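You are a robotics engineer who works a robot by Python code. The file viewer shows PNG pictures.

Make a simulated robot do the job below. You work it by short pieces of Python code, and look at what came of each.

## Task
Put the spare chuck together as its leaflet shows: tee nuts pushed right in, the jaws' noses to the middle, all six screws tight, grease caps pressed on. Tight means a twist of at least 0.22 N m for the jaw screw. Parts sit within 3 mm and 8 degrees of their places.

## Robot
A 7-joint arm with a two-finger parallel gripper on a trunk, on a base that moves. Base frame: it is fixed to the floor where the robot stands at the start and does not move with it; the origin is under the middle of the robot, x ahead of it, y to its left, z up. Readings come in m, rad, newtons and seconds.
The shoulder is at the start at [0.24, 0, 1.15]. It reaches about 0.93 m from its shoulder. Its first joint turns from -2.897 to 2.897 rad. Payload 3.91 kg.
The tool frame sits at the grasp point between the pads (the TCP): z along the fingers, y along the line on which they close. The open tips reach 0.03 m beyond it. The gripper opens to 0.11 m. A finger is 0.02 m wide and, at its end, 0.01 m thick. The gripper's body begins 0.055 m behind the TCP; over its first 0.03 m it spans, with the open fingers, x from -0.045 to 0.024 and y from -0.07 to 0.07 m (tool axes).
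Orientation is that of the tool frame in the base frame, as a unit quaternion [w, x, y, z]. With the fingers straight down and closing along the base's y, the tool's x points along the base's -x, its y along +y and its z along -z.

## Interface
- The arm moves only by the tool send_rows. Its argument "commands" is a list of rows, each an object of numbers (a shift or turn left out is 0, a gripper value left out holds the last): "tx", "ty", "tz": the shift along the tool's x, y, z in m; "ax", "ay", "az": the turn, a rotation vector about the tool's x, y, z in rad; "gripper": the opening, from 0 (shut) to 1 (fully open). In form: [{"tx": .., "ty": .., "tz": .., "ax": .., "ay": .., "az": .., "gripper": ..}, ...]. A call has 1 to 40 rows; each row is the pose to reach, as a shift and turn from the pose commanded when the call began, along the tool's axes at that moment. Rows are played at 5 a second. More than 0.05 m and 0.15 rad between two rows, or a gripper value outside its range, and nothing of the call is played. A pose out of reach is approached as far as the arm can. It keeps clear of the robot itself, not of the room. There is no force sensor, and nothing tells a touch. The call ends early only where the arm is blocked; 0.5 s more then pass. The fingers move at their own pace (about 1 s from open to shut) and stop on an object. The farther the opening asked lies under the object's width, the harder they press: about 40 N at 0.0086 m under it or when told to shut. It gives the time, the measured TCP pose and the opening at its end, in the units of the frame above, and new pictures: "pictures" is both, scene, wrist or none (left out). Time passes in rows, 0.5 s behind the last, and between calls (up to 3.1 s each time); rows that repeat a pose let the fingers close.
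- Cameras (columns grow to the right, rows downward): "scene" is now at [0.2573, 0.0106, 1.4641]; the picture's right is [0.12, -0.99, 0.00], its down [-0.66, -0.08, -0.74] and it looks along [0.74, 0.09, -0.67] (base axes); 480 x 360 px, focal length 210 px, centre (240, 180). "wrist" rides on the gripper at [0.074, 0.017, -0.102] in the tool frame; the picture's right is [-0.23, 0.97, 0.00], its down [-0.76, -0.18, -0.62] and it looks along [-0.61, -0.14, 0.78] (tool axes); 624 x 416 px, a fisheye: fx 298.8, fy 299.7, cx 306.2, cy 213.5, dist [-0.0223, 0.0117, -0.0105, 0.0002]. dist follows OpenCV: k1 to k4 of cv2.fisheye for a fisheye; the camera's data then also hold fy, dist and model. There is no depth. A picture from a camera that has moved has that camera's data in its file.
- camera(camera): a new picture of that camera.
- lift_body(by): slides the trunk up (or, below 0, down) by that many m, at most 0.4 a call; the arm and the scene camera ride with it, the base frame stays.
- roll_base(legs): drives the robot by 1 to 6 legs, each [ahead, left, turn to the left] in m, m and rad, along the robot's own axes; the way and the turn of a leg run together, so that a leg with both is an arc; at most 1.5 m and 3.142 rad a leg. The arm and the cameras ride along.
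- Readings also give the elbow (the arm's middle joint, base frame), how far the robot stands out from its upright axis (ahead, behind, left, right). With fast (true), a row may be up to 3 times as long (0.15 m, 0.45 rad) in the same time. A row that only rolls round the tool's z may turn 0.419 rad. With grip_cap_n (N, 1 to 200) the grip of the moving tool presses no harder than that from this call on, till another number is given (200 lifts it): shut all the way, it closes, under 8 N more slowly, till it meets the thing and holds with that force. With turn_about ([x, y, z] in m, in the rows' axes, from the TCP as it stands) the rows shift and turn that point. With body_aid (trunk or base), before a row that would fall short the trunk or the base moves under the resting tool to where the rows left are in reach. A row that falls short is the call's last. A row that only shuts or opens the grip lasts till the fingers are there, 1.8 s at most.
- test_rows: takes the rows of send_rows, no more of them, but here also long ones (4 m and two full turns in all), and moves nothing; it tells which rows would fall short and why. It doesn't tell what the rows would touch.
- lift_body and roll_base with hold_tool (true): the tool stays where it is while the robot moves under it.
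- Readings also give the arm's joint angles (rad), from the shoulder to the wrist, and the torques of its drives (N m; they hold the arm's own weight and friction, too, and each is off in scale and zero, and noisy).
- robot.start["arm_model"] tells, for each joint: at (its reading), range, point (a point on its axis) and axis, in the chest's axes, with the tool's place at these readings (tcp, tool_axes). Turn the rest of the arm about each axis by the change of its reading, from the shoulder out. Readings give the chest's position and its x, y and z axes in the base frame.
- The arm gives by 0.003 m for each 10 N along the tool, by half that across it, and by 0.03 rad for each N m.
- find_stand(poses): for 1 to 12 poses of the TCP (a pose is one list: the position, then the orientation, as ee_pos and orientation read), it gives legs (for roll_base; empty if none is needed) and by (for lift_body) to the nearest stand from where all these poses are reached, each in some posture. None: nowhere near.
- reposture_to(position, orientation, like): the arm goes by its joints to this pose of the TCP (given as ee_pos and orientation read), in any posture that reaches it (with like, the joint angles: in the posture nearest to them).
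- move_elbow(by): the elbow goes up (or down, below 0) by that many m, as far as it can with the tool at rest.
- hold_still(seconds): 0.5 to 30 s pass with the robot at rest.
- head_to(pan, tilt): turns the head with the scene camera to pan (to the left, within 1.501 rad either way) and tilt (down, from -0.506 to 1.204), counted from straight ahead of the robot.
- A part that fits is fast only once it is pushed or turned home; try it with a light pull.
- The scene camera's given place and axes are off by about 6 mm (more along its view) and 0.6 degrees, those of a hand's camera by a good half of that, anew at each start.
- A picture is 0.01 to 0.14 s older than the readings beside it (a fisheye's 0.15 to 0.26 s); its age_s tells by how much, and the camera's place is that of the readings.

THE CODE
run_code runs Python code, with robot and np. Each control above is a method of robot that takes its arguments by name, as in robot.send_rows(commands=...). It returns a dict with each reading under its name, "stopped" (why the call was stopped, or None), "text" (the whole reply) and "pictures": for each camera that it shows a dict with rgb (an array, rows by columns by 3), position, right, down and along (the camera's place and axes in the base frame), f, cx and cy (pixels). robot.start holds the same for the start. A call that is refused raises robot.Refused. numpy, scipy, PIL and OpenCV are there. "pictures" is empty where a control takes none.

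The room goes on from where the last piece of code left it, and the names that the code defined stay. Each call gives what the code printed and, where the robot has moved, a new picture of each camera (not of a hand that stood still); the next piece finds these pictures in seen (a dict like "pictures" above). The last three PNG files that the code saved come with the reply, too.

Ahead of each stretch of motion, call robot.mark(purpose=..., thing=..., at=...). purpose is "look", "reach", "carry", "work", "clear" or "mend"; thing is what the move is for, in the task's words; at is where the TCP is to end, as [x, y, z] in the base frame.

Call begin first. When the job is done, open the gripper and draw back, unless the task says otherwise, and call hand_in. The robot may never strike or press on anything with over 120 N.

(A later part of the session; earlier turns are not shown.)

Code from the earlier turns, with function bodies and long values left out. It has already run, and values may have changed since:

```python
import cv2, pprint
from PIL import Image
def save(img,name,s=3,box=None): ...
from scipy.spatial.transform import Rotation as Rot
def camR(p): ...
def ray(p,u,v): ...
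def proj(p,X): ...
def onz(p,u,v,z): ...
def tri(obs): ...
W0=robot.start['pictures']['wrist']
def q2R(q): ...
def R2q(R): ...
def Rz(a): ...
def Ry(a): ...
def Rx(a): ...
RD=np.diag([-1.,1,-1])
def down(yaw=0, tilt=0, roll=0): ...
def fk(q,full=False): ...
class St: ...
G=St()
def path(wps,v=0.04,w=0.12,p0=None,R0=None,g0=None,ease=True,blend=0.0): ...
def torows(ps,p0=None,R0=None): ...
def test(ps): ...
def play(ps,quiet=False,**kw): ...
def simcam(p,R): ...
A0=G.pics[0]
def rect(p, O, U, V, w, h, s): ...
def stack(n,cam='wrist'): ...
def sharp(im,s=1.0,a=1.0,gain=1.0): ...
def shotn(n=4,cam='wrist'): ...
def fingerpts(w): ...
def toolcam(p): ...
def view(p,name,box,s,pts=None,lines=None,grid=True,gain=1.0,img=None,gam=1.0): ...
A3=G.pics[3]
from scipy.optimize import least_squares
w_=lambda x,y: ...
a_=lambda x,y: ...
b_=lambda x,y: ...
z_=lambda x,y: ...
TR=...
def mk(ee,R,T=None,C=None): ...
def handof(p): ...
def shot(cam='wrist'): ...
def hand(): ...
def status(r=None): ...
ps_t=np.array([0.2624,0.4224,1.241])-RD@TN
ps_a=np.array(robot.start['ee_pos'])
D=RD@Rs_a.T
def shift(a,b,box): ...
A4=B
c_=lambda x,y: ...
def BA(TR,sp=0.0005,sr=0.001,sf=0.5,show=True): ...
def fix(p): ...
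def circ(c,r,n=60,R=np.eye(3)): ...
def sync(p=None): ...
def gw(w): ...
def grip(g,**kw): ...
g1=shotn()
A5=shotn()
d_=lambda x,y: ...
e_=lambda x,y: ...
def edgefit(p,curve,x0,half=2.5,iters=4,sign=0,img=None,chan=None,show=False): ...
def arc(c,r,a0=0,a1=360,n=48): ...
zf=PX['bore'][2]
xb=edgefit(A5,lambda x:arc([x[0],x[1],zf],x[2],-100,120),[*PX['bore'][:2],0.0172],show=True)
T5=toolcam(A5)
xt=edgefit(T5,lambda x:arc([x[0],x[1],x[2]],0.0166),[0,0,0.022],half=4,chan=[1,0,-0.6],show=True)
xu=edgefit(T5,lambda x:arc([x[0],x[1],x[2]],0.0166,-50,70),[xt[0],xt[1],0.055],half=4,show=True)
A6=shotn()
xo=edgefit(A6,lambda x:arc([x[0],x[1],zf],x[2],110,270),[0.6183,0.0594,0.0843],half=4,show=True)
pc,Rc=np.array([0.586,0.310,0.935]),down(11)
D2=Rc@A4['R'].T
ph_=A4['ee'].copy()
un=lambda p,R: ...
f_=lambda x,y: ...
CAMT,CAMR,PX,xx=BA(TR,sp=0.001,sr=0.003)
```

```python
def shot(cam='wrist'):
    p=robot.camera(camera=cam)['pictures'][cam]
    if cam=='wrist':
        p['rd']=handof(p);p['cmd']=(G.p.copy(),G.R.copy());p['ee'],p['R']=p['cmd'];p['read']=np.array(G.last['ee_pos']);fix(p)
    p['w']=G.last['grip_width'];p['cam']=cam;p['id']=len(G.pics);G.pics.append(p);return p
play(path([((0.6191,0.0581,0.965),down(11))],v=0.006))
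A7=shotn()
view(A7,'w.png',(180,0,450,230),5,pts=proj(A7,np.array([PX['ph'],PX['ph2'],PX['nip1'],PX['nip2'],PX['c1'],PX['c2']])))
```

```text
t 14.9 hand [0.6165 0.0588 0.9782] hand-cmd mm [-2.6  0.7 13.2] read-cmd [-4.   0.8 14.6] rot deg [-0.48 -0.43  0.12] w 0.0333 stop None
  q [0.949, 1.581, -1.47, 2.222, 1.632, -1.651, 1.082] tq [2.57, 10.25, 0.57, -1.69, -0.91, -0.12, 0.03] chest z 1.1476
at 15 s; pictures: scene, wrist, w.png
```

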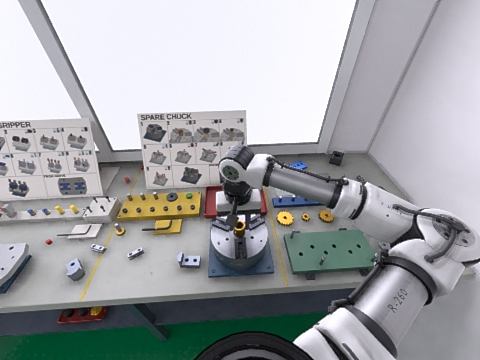

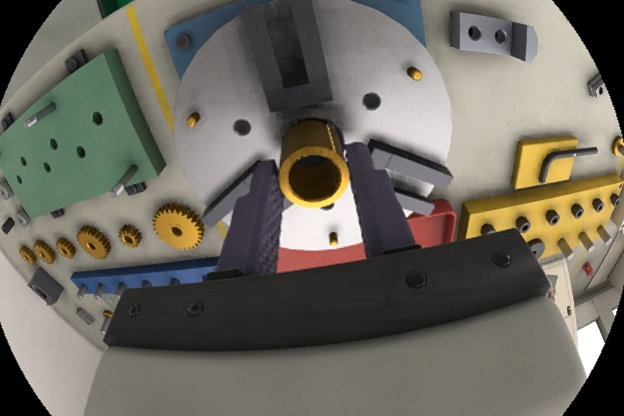

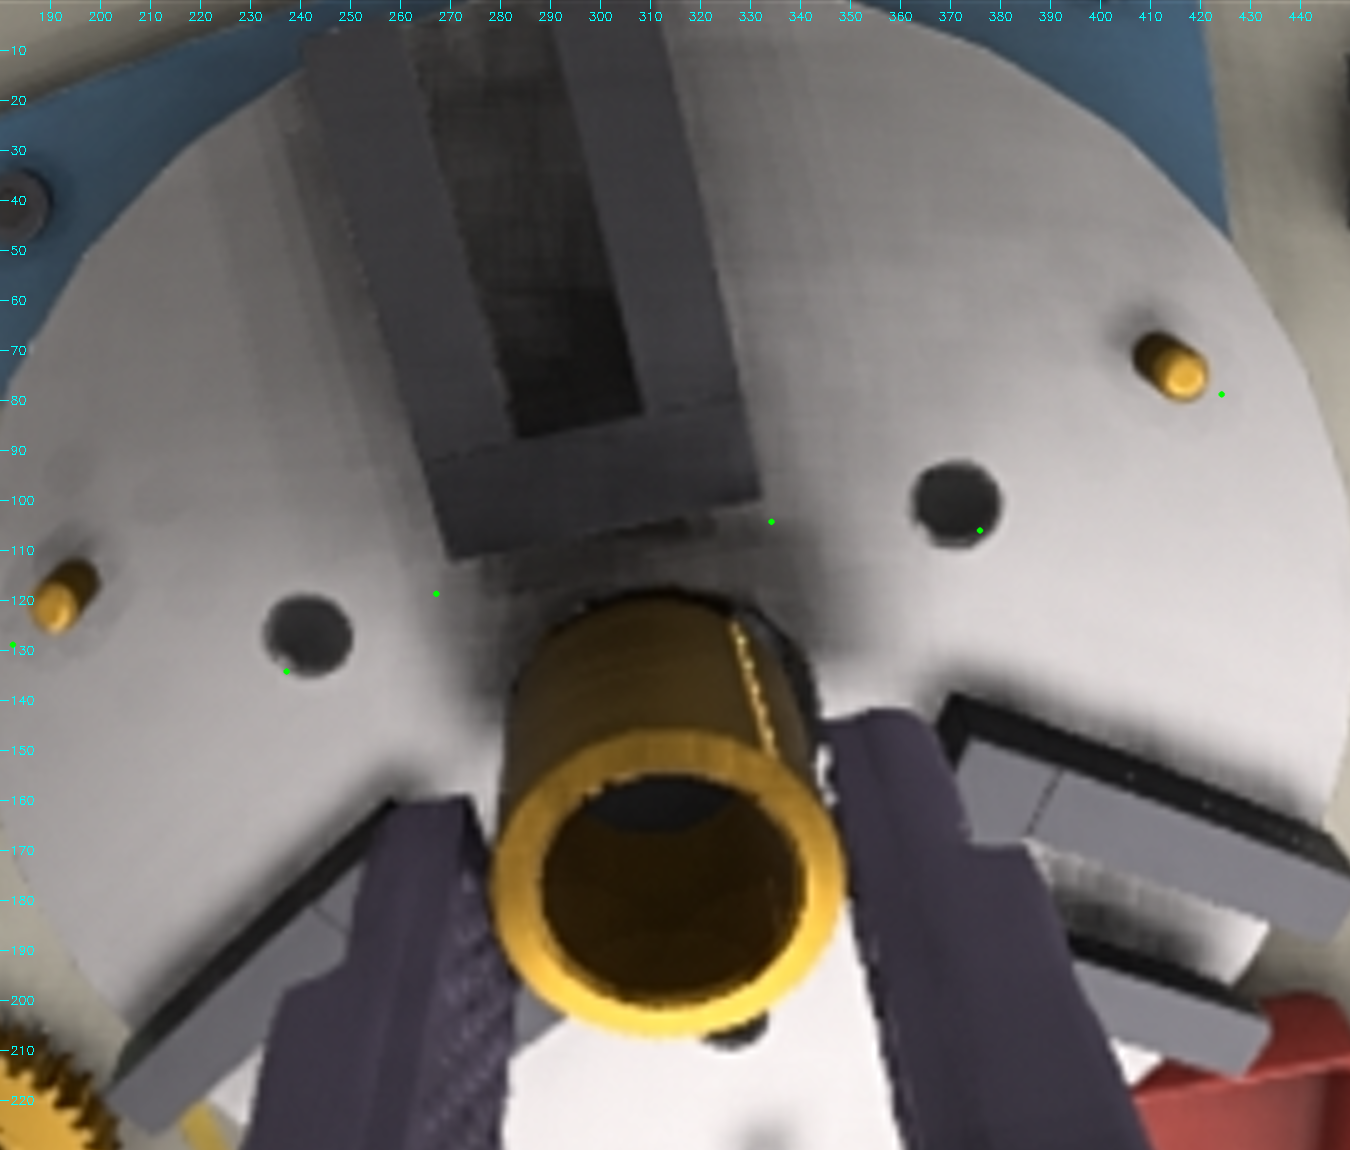

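```python
from scipy.ndimage import map_coordinates, spline_filter
def seg(a,b,n=None):
    a,b=np.array(a,float),np.array(b,float);n=n or 12;t=np.linspace(0.08,0.92,n)[:,None];X=a+t*(b-a);return X,X+(b-a)*1e-3
def cat(L): return np.vstack([l[0] for l in L]),np.vstack([l[1] for l in L])
def xf(c,R,t): return c[0]@R.T+t,c[1]@R.T+t
CM=dict(rp=0.042,rh=0.0048,R=0.085,ri=0.029,hw=0.016,h=0.012,rs=0.039,sw=0.0066,ro=0.085,rb=0.0176)
def chuck_local(m,parts=('holes','rim','rails')):
    L=[]
    for k in range(3):
        Rk=Rz(120*k);Rr=Rz(120*k+60);h=m['h']
        if 'holes' in parts: L.append(xf(arc([m['rp'],0,0],m['rh'],0,345,24),Rk,0))
        if 'rim' in parts: L.append(xf(arc([0,0,0],m['R'],-42,42,30),Rk,0))
        if 'rails' in parts:
            L+= [xf(s,Rr,0) for s in (seg([m['ri'],-m['hw'],h],[m['ri'],m['hw'],h]),seg([m['ri'],m['hw'],h],[m['ro'],m['hw'],h],16),seg([m['ro'],-m['hw'],h],[m['ri'],-m['hw'],h],16),
               seg([m['rs'],-m['sw'],h],[m['rs'],m['sw'],h],6),seg([m['rs'],m['sw'],h],[m['ro'],m['sw'],h],16),seg([m['ro'],-m['sw'],h],[m['rs'],-m['sw'],h],16))]
    if 'bore' in parts: L.append(arc([0,0,0],m['rb'],0,352,45))
    return cat(L)
def handmask(p,extra=None):
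    m=np.zeros((416,624),np.uint8);T=toolcam(p);w=p['w']/2
    for s in(-1,1):
        for (z0,z1,t) in((0.031,0.008,0.011),(0.012,-0.055,0.02)):
            P=np.array([[x,s*y,z] for x in(-.0105,.0105) for y in(w-.0005,w+t) for z in np.linspace(z0,z1,4)])
            cv2.fillConvexPoly(m,cv2.convexHull(proj(T,P).astype(np.int32)),1)
    cv2.fillPoly(m,[np.array([[100,290],[120,278],[320,256],[520,222],[556,290],[624,416],[60,416]])],1)
    yy,xx_=np.mgrid[:416,:624];m[np.hypot(xx_-306,yy-213)>318]=1
    if extra is not None:
        for P in extra: cv2.fillConvexPoly(m,cv2.convexHull(proj(T,P).astype(np.int32)),1)
    return cv2.dilate(m,np.ones((7,7),np.uint8))
def gray(p):
    if 'sp' not in p: p['sp']=[spline_filter(np.sqrt(p['rgb'][...,c].astype(np.float64))*16,3) for c in range(3)]
    return p['sp']
def edges(p,cam,X,Xn,half,mask=None,thr=5):
    uv=proj(cam,X);tn=proj(cam,Xn)-uv;tn/=np.linalg.norm(tn,axis=1)[:,None];n=np.stack([tn[:,1],-tn[:,0]],1)
    ss=np.arange(-half,half+.01,.1);P=uv[:,None]+ss[None,:,None]*n[:,None]
    sm=lambda g,Q:map_coordinates(g,[Q[...,1],Q[...,0]],order=3,prefilter=False,mode='nearest')
    D=np.sqrt(sum((sm(g,P+.6*n[:,None])-sm(g,P-.6*n[:,None]))**2 for g in gray(p))/3)
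    pk=np.zeros_like(D,bool);pk[:,1:-1]=(D[:,1:-1]>=D[:,:-2])&(D[:,1:-1]>D[:,2:])
    sc=np.where(pk,np.sqrt(D)*np.exp(-.5*(ss/(0.6*half))**2),0);k=sc.argmax(1);st=D[np.arange(len(k)),k]
    ok=(sc.max(1)>0)&(st>thr)&(uv[:,0]>3)&(uv[:,0]<620)&(uv[:,1]>3)&(uv[:,1]<412)
    if mask is not None:
        iu=np.clip(uv.round().astype(int),0,[623,415]);ok&=mask[iu[:,1],iu[:,0]]==0
    return uv+ss[k][:,None]*n,n,ok
def posed(p,d): return p['ee']+d[:3],Rot.from_rotvec(d[3:]).as_matrix()@p['R']
CH=dict(c=np.array([0.6186,0.0589,0.9212]),yaw=10.6)
def chuck_world(m=None,parts=('holes','rim','rails'),ch=None):
    ch=ch or CH;return xf(chuck_local(m or CM,parts),Rz(ch['yaw']),ch['c'])
def locate(p,parts=('holes','rim','rails'),held=None,d0=None,sp=0.004,sr=0.006,curve=None,show=True,halves=(6,4,2.5,1.5,1.5),wm=None):
    """true hand pose from the chuck's edges"""
    X,Xn=chuck_world(parts=parts) if curve is None else curve;mask=handmask(p,held)
    d=np.r_[p['rd'][0]-p['ee'],Rot.from_matrix(p['rd'][1]@p['R'].T).as_rotvec()] if d0 is None else np.array(d0,float)
    if d0 is None and np.linalg.norm(d[:3])<0.004: d*=0.5
    dp=d.copy()
    if wm is not None:
        c=mk(*posed(p,d));m2=np.zeros_like(mask)
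        for P in wm: cv2.fillConvexPoly(m2,cv2.convexHull(proj(c,P).astype(np.int32)),1)
        mask=mask|cv2.dilate(m2,np.ones((7,7),np.uint8))
    for half in halves:
        tg,n,ok=edges(p,mk(*posed(p,d)),X,Xn,half,mask)
        f=lambda d:np.r_[((proj(mk(*posed(p,d)),X[ok])-tg[ok])*n[ok]).sum(1)/0.6,(d-dp)[:3]/sp,(d-dp)[3:]/sr]
        s=least_squares(f,d,x_scale=1e-3,loss='cauchy',f_scale=max(0.7,half/2.5));d=s.x
    p['dv']=d;fix(p);p['true']=posed(p,d)
    if show: print('locate: n',ok.sum(),'med px',np.round(np.median(np.abs(s.fun[:-6]))*.6,2),'true-cmd mm',np.round(d[:3]*1e3,2),'deg',np.round(np.degrees(d[3:]),2),'hand',p['true'][0])
    return p['true']
def chuckpts(p,parts=('holes','rim','rails')): return proj(p,chuck_world(parts=parts)[0])
heldB=[np.vstack([circ([0,0,0.021],0.0175),circ([0,0,0.058],0.0175)])]
for p in (A5,A6): locate(p,held=heldB,d0=p['dv'])
locate(A7,held=heldB)
# refine the model's sizes jointly
keys=['rp','rh','R','ri','hw','h','rs','sw'];VS=[A5,A6,A7]
for it in range(3):
    E=[edges(p,p,*chuck_world(),1.5,handmask(p,heldB)) for p in VS]
    def f(x):
        m=dict(CM);m.update(zip(keys,x[:8]));X,_=chuck_world(m);r=[[(x[0]-0.042)/0.00005]]
        for i,p in enumerate(VS):
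            d=x[8+6*i:14+6*i];tg,n,ok=E[i];r+=[((proj(mk(*posed(p,d)),X[ok])-tg[ok])*n[ok]).sum(1)/0.6,d[3:]/0.006]
        return np.concatenate(r)
    x=least_squares(f,np.r_[[CM[k] for k in keys],np.concatenate([p['dv'] for p in VS])],x_scale=1e-3,loss='cauchy',f_scale=.7).x
    CM.update(zip(keys,x[:8]))
    for i,p in enumerate(VS):p['dv']=x[8+6*i:14+6*i];fix(p)
print({k:round(v*1e3,2) for k,v in CM.items()})
for p in VS: locate(p,held=heldB,d0=p['dv'],halves=(1.5,1.5))
def smallpts(im,p,uv,box,s):
    for u in uv: cv2.circle(im,(int((u[0]-box[0])*s),int((u[1]-box[1])*s)),1,(0,255,0),-1)
    return im
view(A7,'w.png',(180,0,450,230),5,pts=chuckpts(A7,('holes','rim','rails','bore')))
```

```text
locate: n 240 med px 0.21 true-cmd mm [-0.91  1.25  0.78] deg [-0.14  0.08  0.21] hand [0.6055 0.1001 1.0214]
locate: n 206 med px 0.28 true-cmd mm [-1.59  1.45  2.48] deg [-0.1   0.11  0.23] hand [0.6172 0.0597 0.9912]
locate: n 213 med px 0.29 true-cmd mm [-2.18  1.06 12.95] deg [-0.74 -0.39  0.12] hand [0.6169 0.0592 0.9779]
{'rp': np.float64(42.0), 'rh': np.float64(4.99), 'R': np.float64(84.11), 'ri': np.float64(29.11), 'hw': np.float64(15.96), 'h': np.float64(11.92), 'rs': np.float64(38.38), 'sw': np.float64(6.4), 'ro': 85.0, 'rb': 17.6}
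locate: n 235 med px 0.19 true-cmd mm [-0.32  1.   -1.23] deg [-0.24 -0.07  0.19] hand [0.6061 0.0999 1.0194]
locate: n 204 med px 0.2 true-cmd mm [-1.05  1.37  0.68] deg [-0.06 -0.03  0.22] hand [0.6177 0.0596 0.9894]
locate: n 219 med px 0.19 true-cmd mm [-1.63  0.97 11.34] deg [-0.66 -0.54  0.1 ] hand [0.6175 0.0591 0.9763]
at 15 s; pictures: w.png
```

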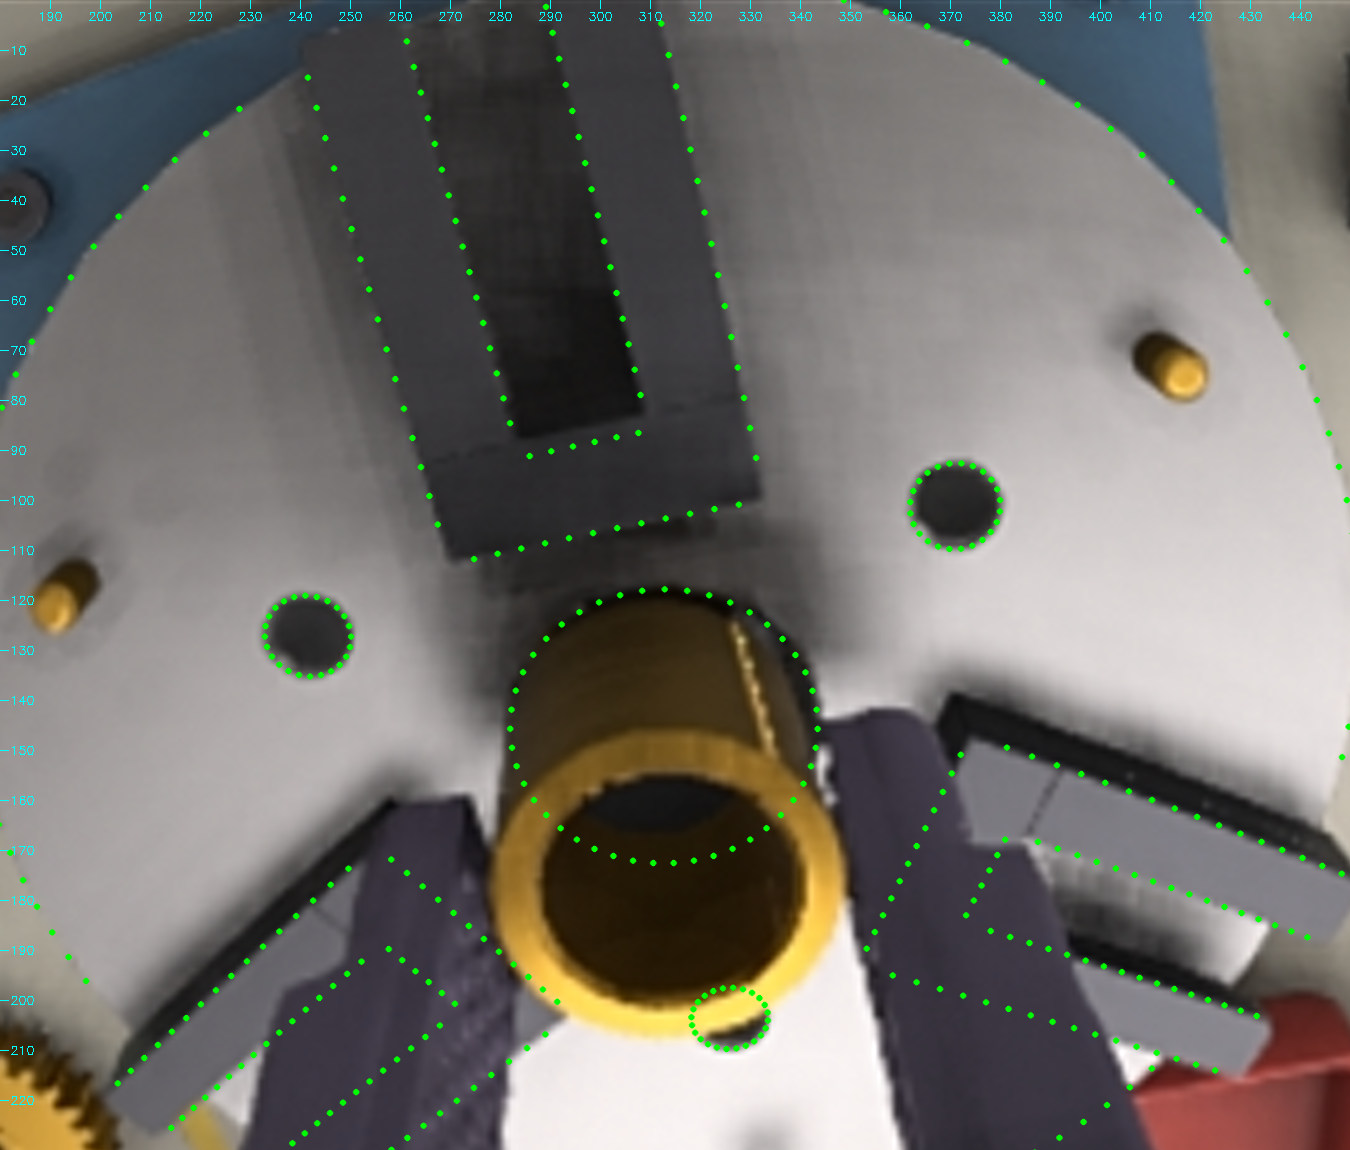

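```python
CM['rs']=0.0402
def efit(p,cam,curve,x0,halves=(4,2.5,1.5,1.5),mask=None,prior=None,show=True,thr=5):
    x=np.array(x0,float);x00=x.copy()
    for half in halves:
        X,Xn=curve(x);tg,n,ok=edges(p,cam,X,Xn,half,mask,thr)
        f=lambda x:np.r_[((proj(cam,curve(x)[0][ok])-tg[ok])*n[ok]).sum(1)/0.6,(x-x00)/(0.02 if prior is None else np.array(prior))]
        s=least_squares(f,x,x_scale=1e-3,loss='cauchy',f_scale=max(.7,half/2.5));x=s.x
    if show: print('efit n',ok.sum(),'/',len(ok),'med px',np.round(np.median(np.abs(s.fun[:-len(x)]))*.6,2),'x',np.round(x*1e3,2))
    return x
for p in (A6,A7):
    T=toolcam(p)
    xt=efit(p,T,lambda x:cat([arc(x[:3],0.0168,-60,60,25),arc(x[:3],0.0168,120,240,25),arc(x[:3],x[3],-80,100,30)]),[0,0,0.0215,0.0125])
    xu=efit(p,T,lambda x:arc([x[0],x[1],xt[2]+0.0355],0.0168,-60,80),[0,0],halves=(3,2,1.5))
    h,R=p['true'];print(' top',h+R@xt[:3],' bottom',h+R@np.r_[xu,xt[2]+0.0355],'bore',CH['c'])
i1=view(A6,None,(270,100,360,215),8,gam=.6,pts=chuckpts(A6,('bore',)))
i2=view(A7,None,(270,100,360,215),8,gam=.6,lines=[proj(T,circ(xt[:3],0.0168)),proj(T,circ(np.r_[xu,xt[2]+0.0355],0.0168))])
Image.fromarray(np.hstack([i1,i2])).save('w.png')
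```

```text
efit n 80 / 80 med px 0.2 x [-1.63 -0.19 24.9  12.61]
efit n 47 / 48 med px 0.2 x [-1.26 -0.01]
 top [0.6195 0.0597 0.9645]  bottom [0.6193 0.0597 0.929 ] bore [0.6186 0.0589 0.9212]
efit n 76 / 80 med px 0.25 x [ 0.1   0.43 18.87 12.46]
efit n 44 / 48 med px 0.29 x [0.61 0.09]
 top [0.6175 0.0593 0.9575]  bottom [0.6174 0.0584 0.922 ] bore [0.6186 0.0589 0.9212]
at 15 s; pictures: w.png
```

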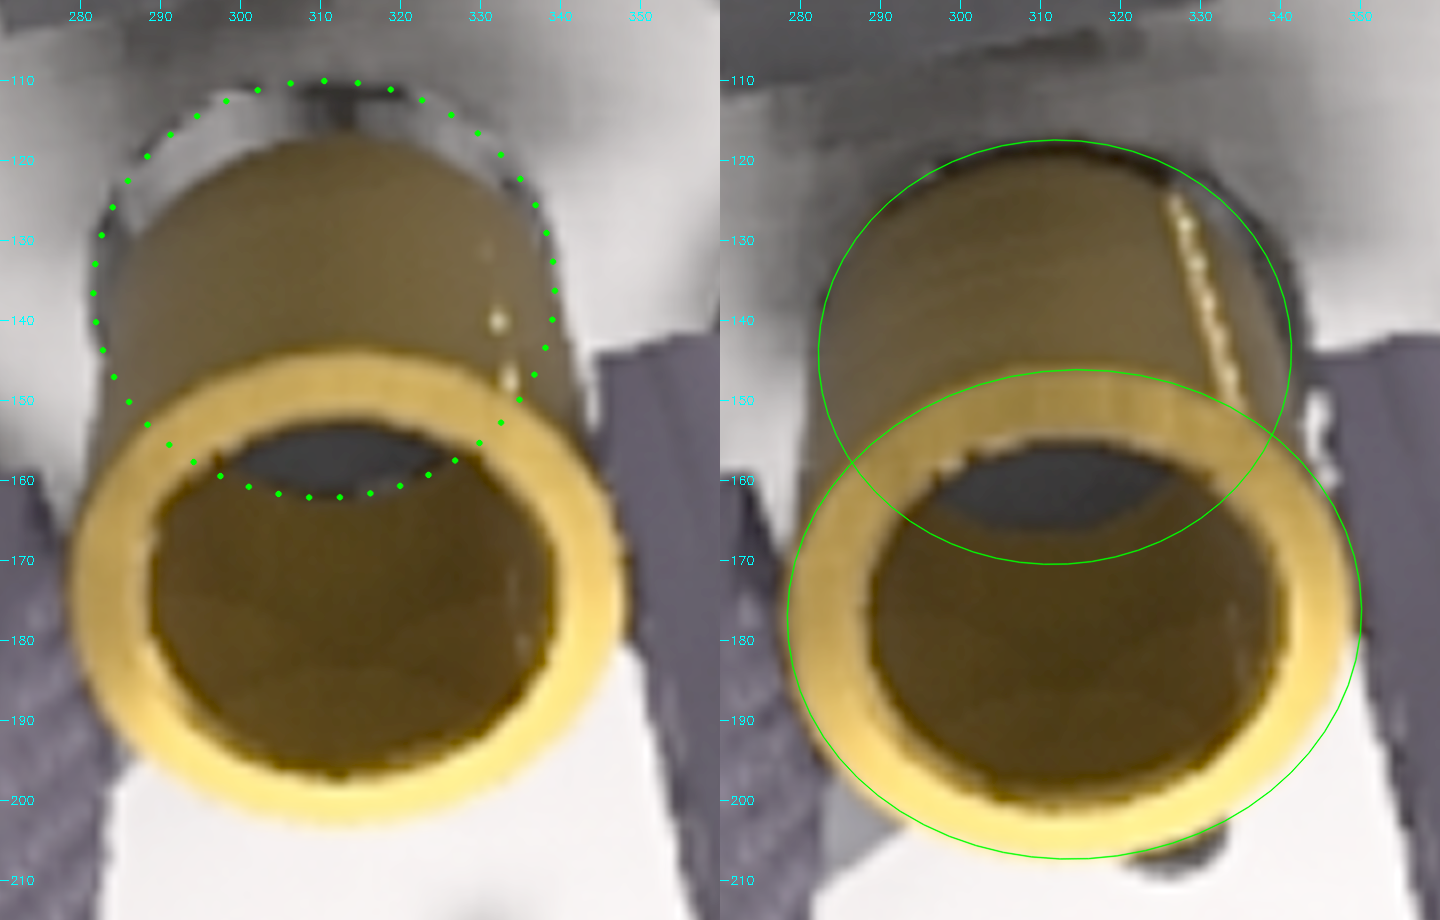

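```python
robot.mark(purpose='mend',thing='bronze bush',at=[0.619,0.059,0.975])
play([(np.array([0.6191,0.0581,0.972]),down(11),0.),(np.array([0.6191,0.0585,0.9755]),down(11),0.),(np.array([0.6190,0.0589,0.9750]),down(11),0.)])
A8=shotn();locate(A8,held=heldB)
view(A8,'w.png',(270,100,360,215),8,gam=.6,pts=chuckpts(A8,('bore',)))
```

```text
t 15.7 hand [0.6189 0.0584 0.9781] hand-cmd mm [-0.1 -0.5  3.1] read-cmd [-2.3 -0.9  5. ] rot deg [-0.25  0.08  0.1 ] w 0.0331 stop None
  q [0.949, 1.58, -1.466, 2.217, 1.641, -1.655, 1.079] tq [-0.69, 14.93, 8.74, -1.15, -0.58, 0.71, 0.06] chest z 1.146
locate: n 212 med px 0.2 true-cmd mm [-0.32 -0.45 -0.75] deg [-0.46  0.02  0.06] hand [0.6187 0.0585 0.9743]
at 16 s; pictures: scene, wrist, w.png
```

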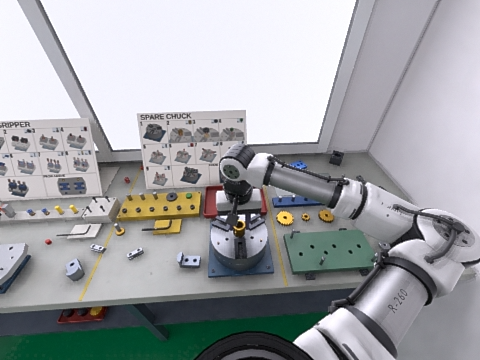

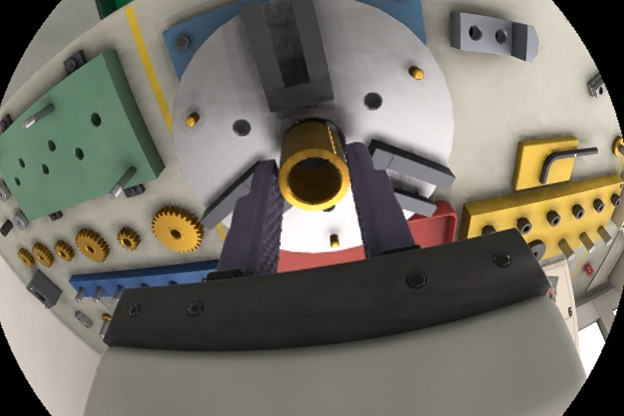

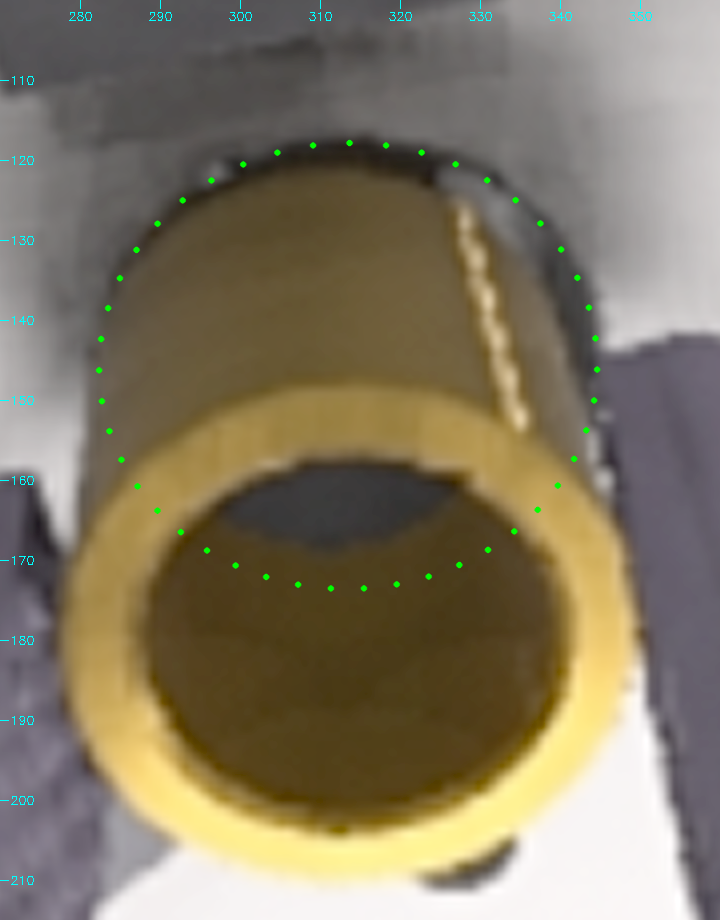

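```python
play([(np.array([0.6186,0.0597,0.9765]),down(11),0.),(np.array([0.6181,0.0606,0.9765]),down(11),0.)])
A9=shotn();locate(A9,held=heldB)
view(A9,'w.png',(270,100,360,215),8,gam=.6,pts=chuckpts(A9,('bore',)))
```

```text
t 16.3 hand [0.6178 0.0601 0.9781] hand-cmd mm [-0.3 -0.5  1.6] read-cmd [-1.  -0.2  2.7] rot deg [-0.45  0.17  0.04] w 0.0331 stop None
  q [0.946, 1.58, -1.466, 2.218, 1.641, -1.656, 1.084] tq [-1.0, 15.02, 9.32, -1.42, -0.55, 1.0, 0.02] chest z 1.1461
locate: n 210 med px 0.19 true-cmd mm [ 0.38 -1.53 -2.31] deg [-0.58 -0.06  0.01] hand [0.6185 0.0591 0.9742]
at 16 s; pictures: scene, wrist, w.png
```

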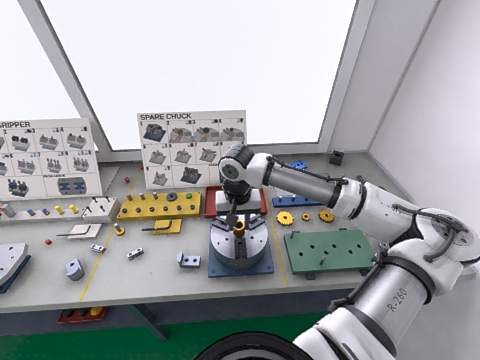

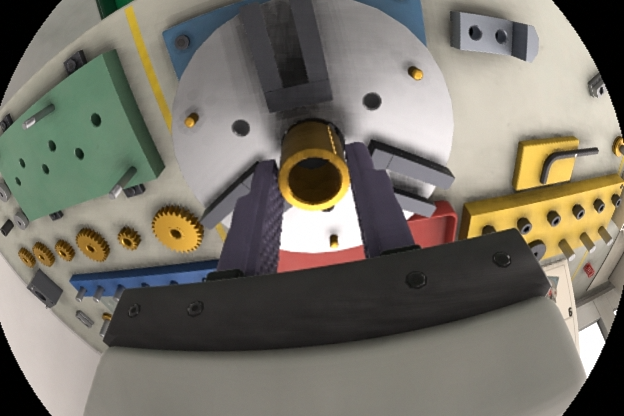

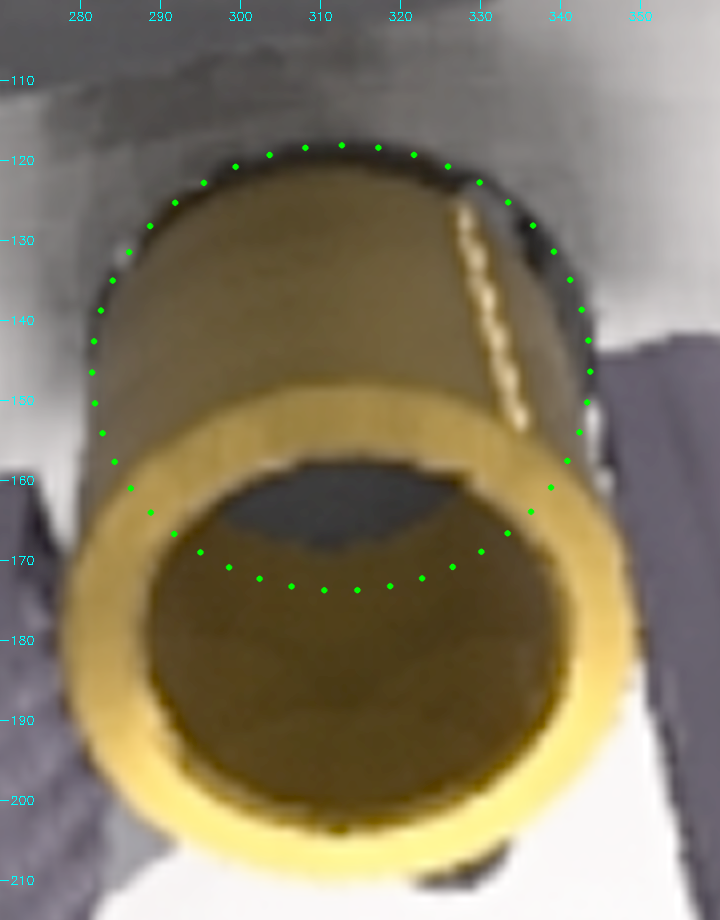

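```python
def dn(xy,z,R=None,g=None): return (np.array([xy[0],xy[1],z]),G.R if R is None else R,G.g if g is None else g)
xy=(0.6188,0.0589)
play([dn(xy,0.984),dn(xy,0.984),dn(xy,0.980),dn(xy,0.9755)])
A10=shotn();locate(A10,held=heldB)
view(A10,'w.png',(270,100,360,215),8,gam=.6,pts=chuckpts(A10,('bore',)))
```

```text
t 17.4 hand [0.6189 0.0595 0.9795] hand-cmd mm [0.1 0.6 4. ] read-cmd [-0.3 -0.9  4.3] rot deg [-0.14 -0.27  0.03] w 0.0331 stop None
  q [0.953, 1.574, -1.464, 2.218, 1.634, -1.655, 1.077] tq [1.02, 14.24, 8.61, -0.56, -0.3, 0.16, -0.01] chest z 1.1463
locate: n 214 med px 0.2 true-cmd mm [ 1.01 -0.27  0.53] deg [-0.37 -0.04  0.07] hand [0.6198 0.0586 0.976 ]
at 17 s; pictures: scene, wrist, w.png
```

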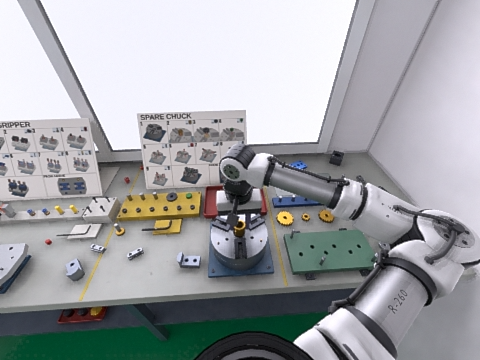

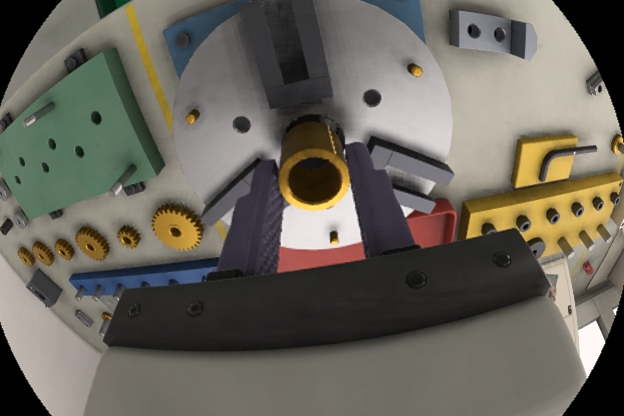

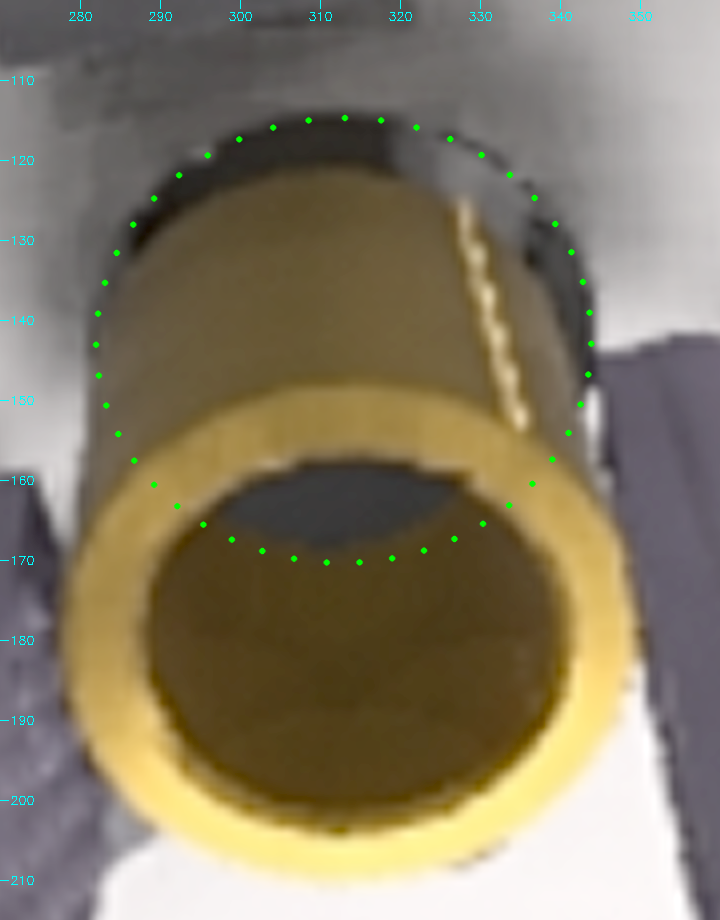

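```python
def wiggle(xy,z0,z1,r=0.0016,turns=1.5,n=6,R=None,a0=0,end=True,r1=None):
    N=int(round(turns*n));out=[];r1=r if r1 is None else r1
    for i in range(N):
        s=(i+1)/N;a=np.radians(a0)+2*np.pi*i/n;rr=r+(r1-r)*s
        out.append(dn(np.array(xy)+rr*np.array([np.cos(a),np.sin(a)]),z0+(z1-z0)*s,R))
    if end: out.append(dn(xy,z1,R))
    return out
robot.mark(purpose='work',thing='bronze bush',at=[0.618,0.0596,0.965])
play(wiggle((0.6178,0.0596),0.974,0.967,a0=150))
A11=shotn();locate(A11,held=heldB)
view(A11,'w.png',(270,100,360,215),8,gam=.6,pts=chuckpts(A11,('bore',)))
```

```text
t 19.5 hand [0.6154 0.0599 0.9771] hand-cmd mm [-2.4  0.3 10.1] read-cmd [-3.   0.1  9.9] rot deg [-0.4  -0.25  0.05] w 0.033 stop None
  q [0.951, 1.607, -1.457, 2.222, 1.663, -1.646, 1.082] tq [-0.37, 11.17, 4.07, -2.17, -1.14, 1.3, 0.02] chest z 1.1366
locate: n 213 med px 0.2 true-cmd mm [-1.12 -0.33  5.72] deg [-0.75 -0.5   0.08] hand [0.6167 0.0593 0.9727]
at 20 s; pictures: scene, wrist, w.png
```

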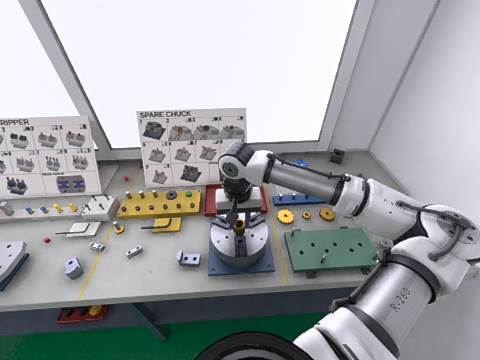

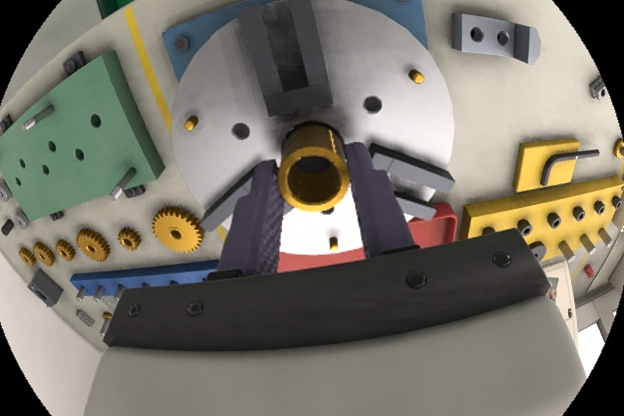

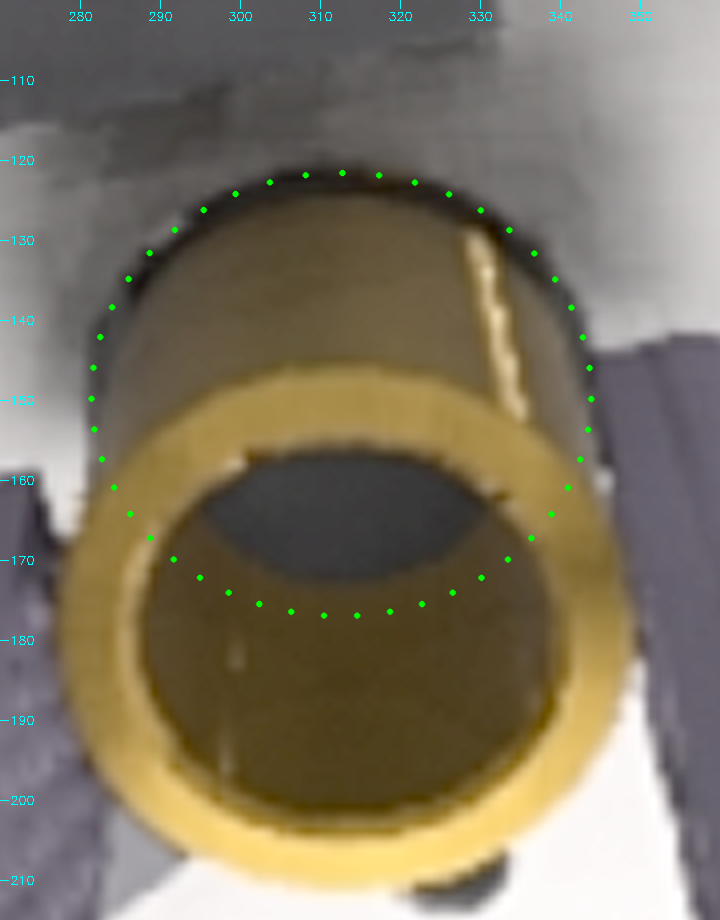

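```python
def bushcurve(x,ro=0.0168,ri=0.0125,h=0.0355):
    R=Rot.from_rotvec([x[3],x[4],0]).as_matrix()
    L=[arc([0,0,0],ro,-50,75,30),arc([0,0,0],ro,125,250,30),arc([0,0,0],ri,-70,95,30),arc([0,0,h],ro,-45,70,30),arc([0,0,h],ri,165,220,16)]
    return xf(cat(L),R,x[:3])
x=efit(A6,toolcam(A6),lambda x:bushcurve([x[0],x[1],0.0235,0,0],x[2],x[3],x[4]),[0,0,0.0168,0.0125,0.0355],halves=(3,2,1.5,1.5))
dims=x[2:].copy()
for p,x0 in((A6,[0,0,0.0235,0,0]),(A10,[0,0,0.019,0,0]),(A11,[0.001,0,0.018,0,-0.07])):
    xb=efit(p,toolcam(p),lambda x:bushcurve(x,*dims),x0,halves=(3,2,1.5,1.5),prior=[.003,.003,.003,.1,.1]);h,R=p['true'];Rb=R@Rot.from_rotvec([xb[3],xb[4],0]).as_matrix()
    print(' top',h+R@xb[:3],'bottom',h+R@xb[:3]+Rb[:,2]*dims[2],'axis deg',np.degrees(Rb[:2,2]))
view(A11,'w.png',(270,100,360,215),8,gam=.6,pts=proj(toolcam(A11),bushcurve(xb,*dims)[0]))
```

```text
efit n 136 / 136 med px 0.17 x [-0.8  -0.08 16.63 12.48 35.91]
efit n 135 / 136 med px 0.21 x [-0.79 -0.1  23.48 -1.38 -3.02]
 top [0.6186 0.0596 0.9659] bottom [0.6189 0.0596 0.93  ] axis deg [0.4655 0.0257]
efit n 136 / 136 med px 0.28 x [ -0.32   0.04  17.55  31.   -21.13]
 top [0.6201 0.0586 0.9585] bottom [0.6211 0.0574 0.9226] axis deg [ 1.5642 -1.8753]
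efit n 119 / 136 med px 0.33 x [  2.05   0.15  14.09 -15.12 -54.71]
 top [0.6148 0.0588 0.9586] bottom [0.6169 0.0593 0.9228] axis deg [3.4031 0.7007]
at 20 s; pictures: w.png
```

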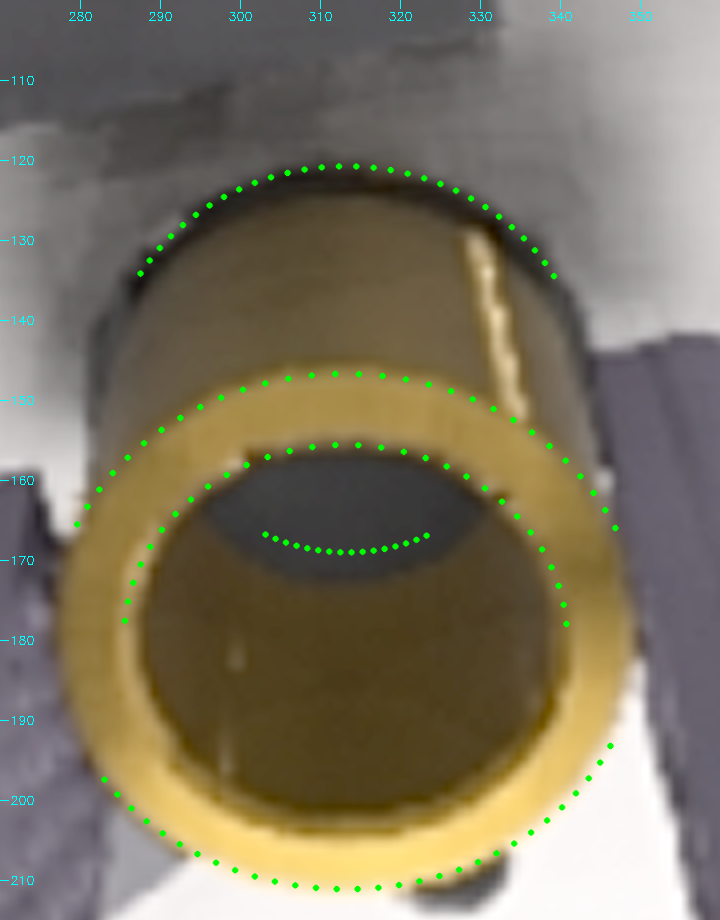

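```python
p=A11
xb=efit(p,toolcam(p),lambda x:bushcurve(x,*dims),[0.0005,0,0.017,-0.01,-0.12],halves=(2,1.5,1.5),prior=[.003,.003,.003,.1,.1]);h,R=p['true'];Rb=R@Rot.from_rotvec([xb[3],xb[4],0]).as_matrix()
print(' top',h+R@xb[:3],'bottom',h+R@xb[:3]+Rb[:,2]*dims[2],'axis deg',np.degrees(Rb[:2,2]))
view(A11,'w.png',(270,100,360,215),8,gam=.6,pts=proj(toolcam(A11),bushcurve(xb,*dims)[0]))
```

```text
efit n 135 / 136 med px 0.3 x [   0.72    0.01   16.32    8.46 -107.12]
 top [0.6161 0.0589 0.9564] bottom [0.6202 0.0589 0.9207] axis deg [ 6.5976 -0.045 ]
at 20 s; pictures: w.png
```

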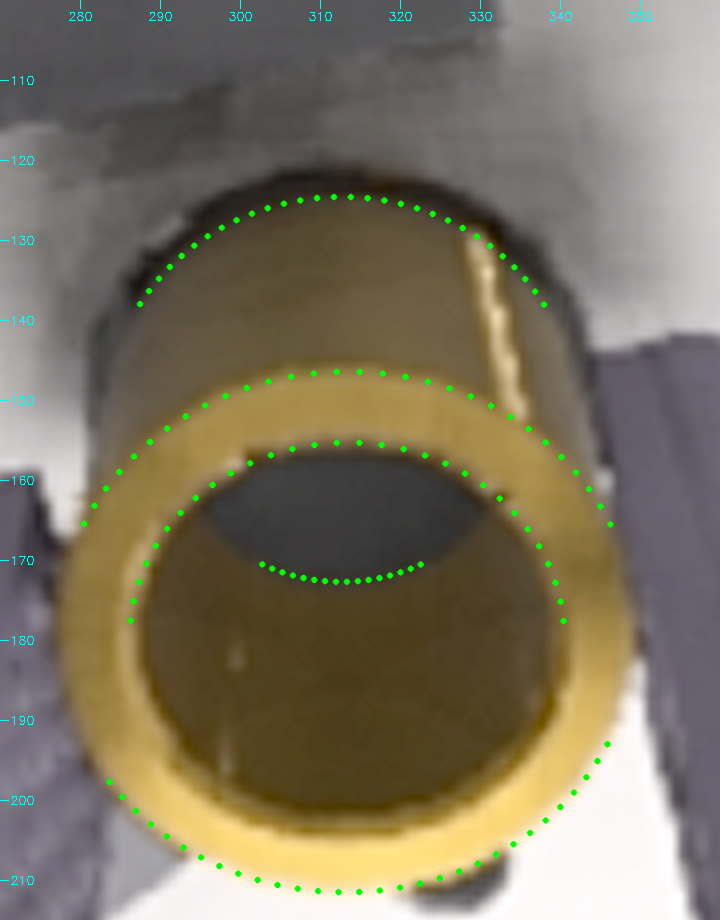

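```python
robot.mark(purpose='mend',thing='bronze bush',at=[0.614,0.059,0.968])
play([dn((0.6165,0.0594),0.971),dn((0.6140,0.0591),0.971),dn((0.6138,0.0591),0.969),dn((0.6138,0.0591),0.967)])
A12=shotn();locate(A12,held=heldB);p=A12
xb=efit(p,toolcam(p),lambda x:bushcurve(x,*dims),xb,halves=(2,1.5,1.5),prior=[.003,.003,.003,.1,.1]);h,R=p['true'];Rb=R@Rot.from_rotvec([xb[3],xb[4],0]).as_matrix()
print(' top',h+R@xb[:3],'bottom',h+R@xb[:3]+Rb[:,2]*dims[2],'axis deg',np.degrees(Rb[:2,2]))
view(p,'w.png',(270,100,360,215),8,gam=.6,pts=proj(toolcam(p),bushcurve(xb,*dims)[0]))
```

```text
t 20.5 hand [0.6139 0.059  0.9704] hand-cmd mm [ 0.1 -0.1  3.4] read-cmd [ 0.7 -1.   4.9] rot deg [-0.32  0.01  0.04] w 0.033 stop None
  q [0.955, 1.599, -1.468, 2.231, 1.653, -1.641, 1.087] tq [-0.57, 13.29, 8.09, -0.87, 0.03, 0.65, 0.03] chest z 1.1358
locate: n 213 med px 0.21 true-cmd mm [ 1.4   0.16 -0.19] deg [-0.71 -0.04  0.01] hand [0.6152 0.0593 0.9668]
efit n 126 / 136 med px 0.35 x [   0.14   -0.16   17.39   18.66 -112.37]
 top [0.6151 0.0589 0.9494] bottom [0.6192 0.0585 0.9138] axis deg [ 6.5526 -0.5226]
at 21 s; pictures: scene, wrist, w.png
```

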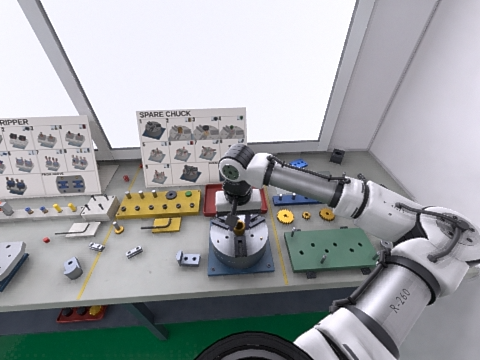

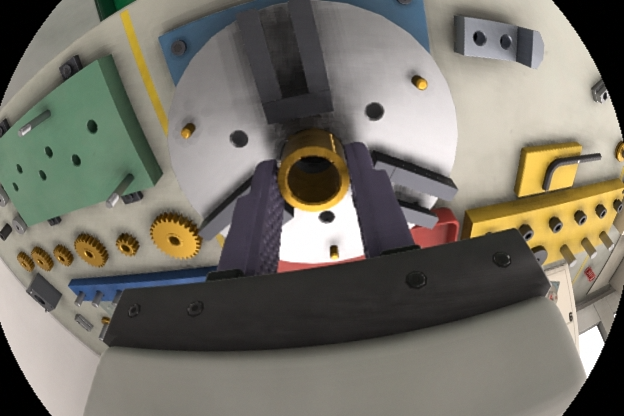

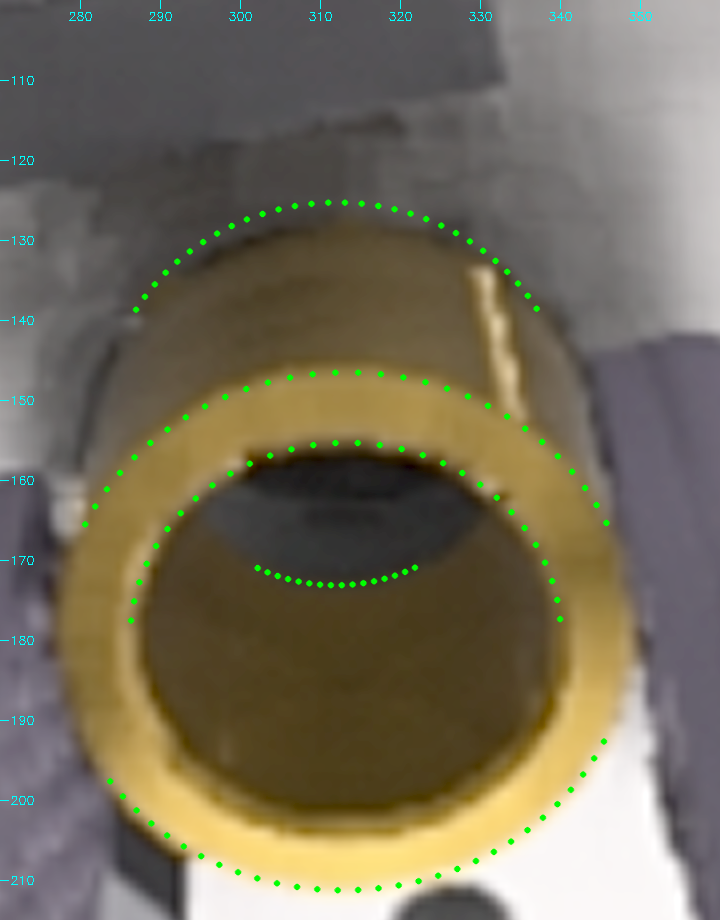

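```python
robot.mark(purpose='work',thing='bronze bush',at=[0.621,0.0594,0.965])
play([dn((0.6165,0.0592),0.9665,down(11,-2)),dn((0.619,0.0593),0.966,down(11,-4)),dn((0.621,0.0594),0.965,down(11,-6))])
robot.mark(purpose='clear',thing='bronze bush',at=[0.619,0.059,0.975])
grip(gw(0.040))
A13=shotn();locate(A13,held=heldB)
view(A13,'w.png',(240,80,390,215),8,gam=.7,pts=chuckpts(A13,('bore',)))
```

```text
t 21.5 hand [0.6189 0.0602 0.966 ] hand-cmd mm [-2.1  0.8  1. ] read-cmd [-1.7 -1.   2.6] rot deg [0.02 0.49 0.1 ] w 0.033 stop None
  q [0.911, 1.59, -1.485, 2.138, 1.73, -1.688, 1.047] tq [0.2, 16.82, 11.0, -1.88, -0.91, 0.67, 0.03] chest z 1.1358
t 26.6 hand [0.6189 0.0605 0.9658] hand-cmd mm [-2.1  1.1  0.8] read-cmd [-1.8 -1.2  2.4] rot deg [-0.01  0.07  0.05] w 0.0358 stop None
  q [0.913, 1.59, -1.485, 2.143, 1.724, -1.684, 1.049] tq [0.04, 15.88, 10.53, -1.5, -0.65, 0.58, 0.06] chest z 1.1358
locate: n 211 med px 0.21 true-cmd mm [-0.11  0.37 -2.95] deg [-0.27  0.07  0.1 ] hand [0.6209 0.0598 0.962 ]
at 27 s; pictures: scene, wrist, w.png
```

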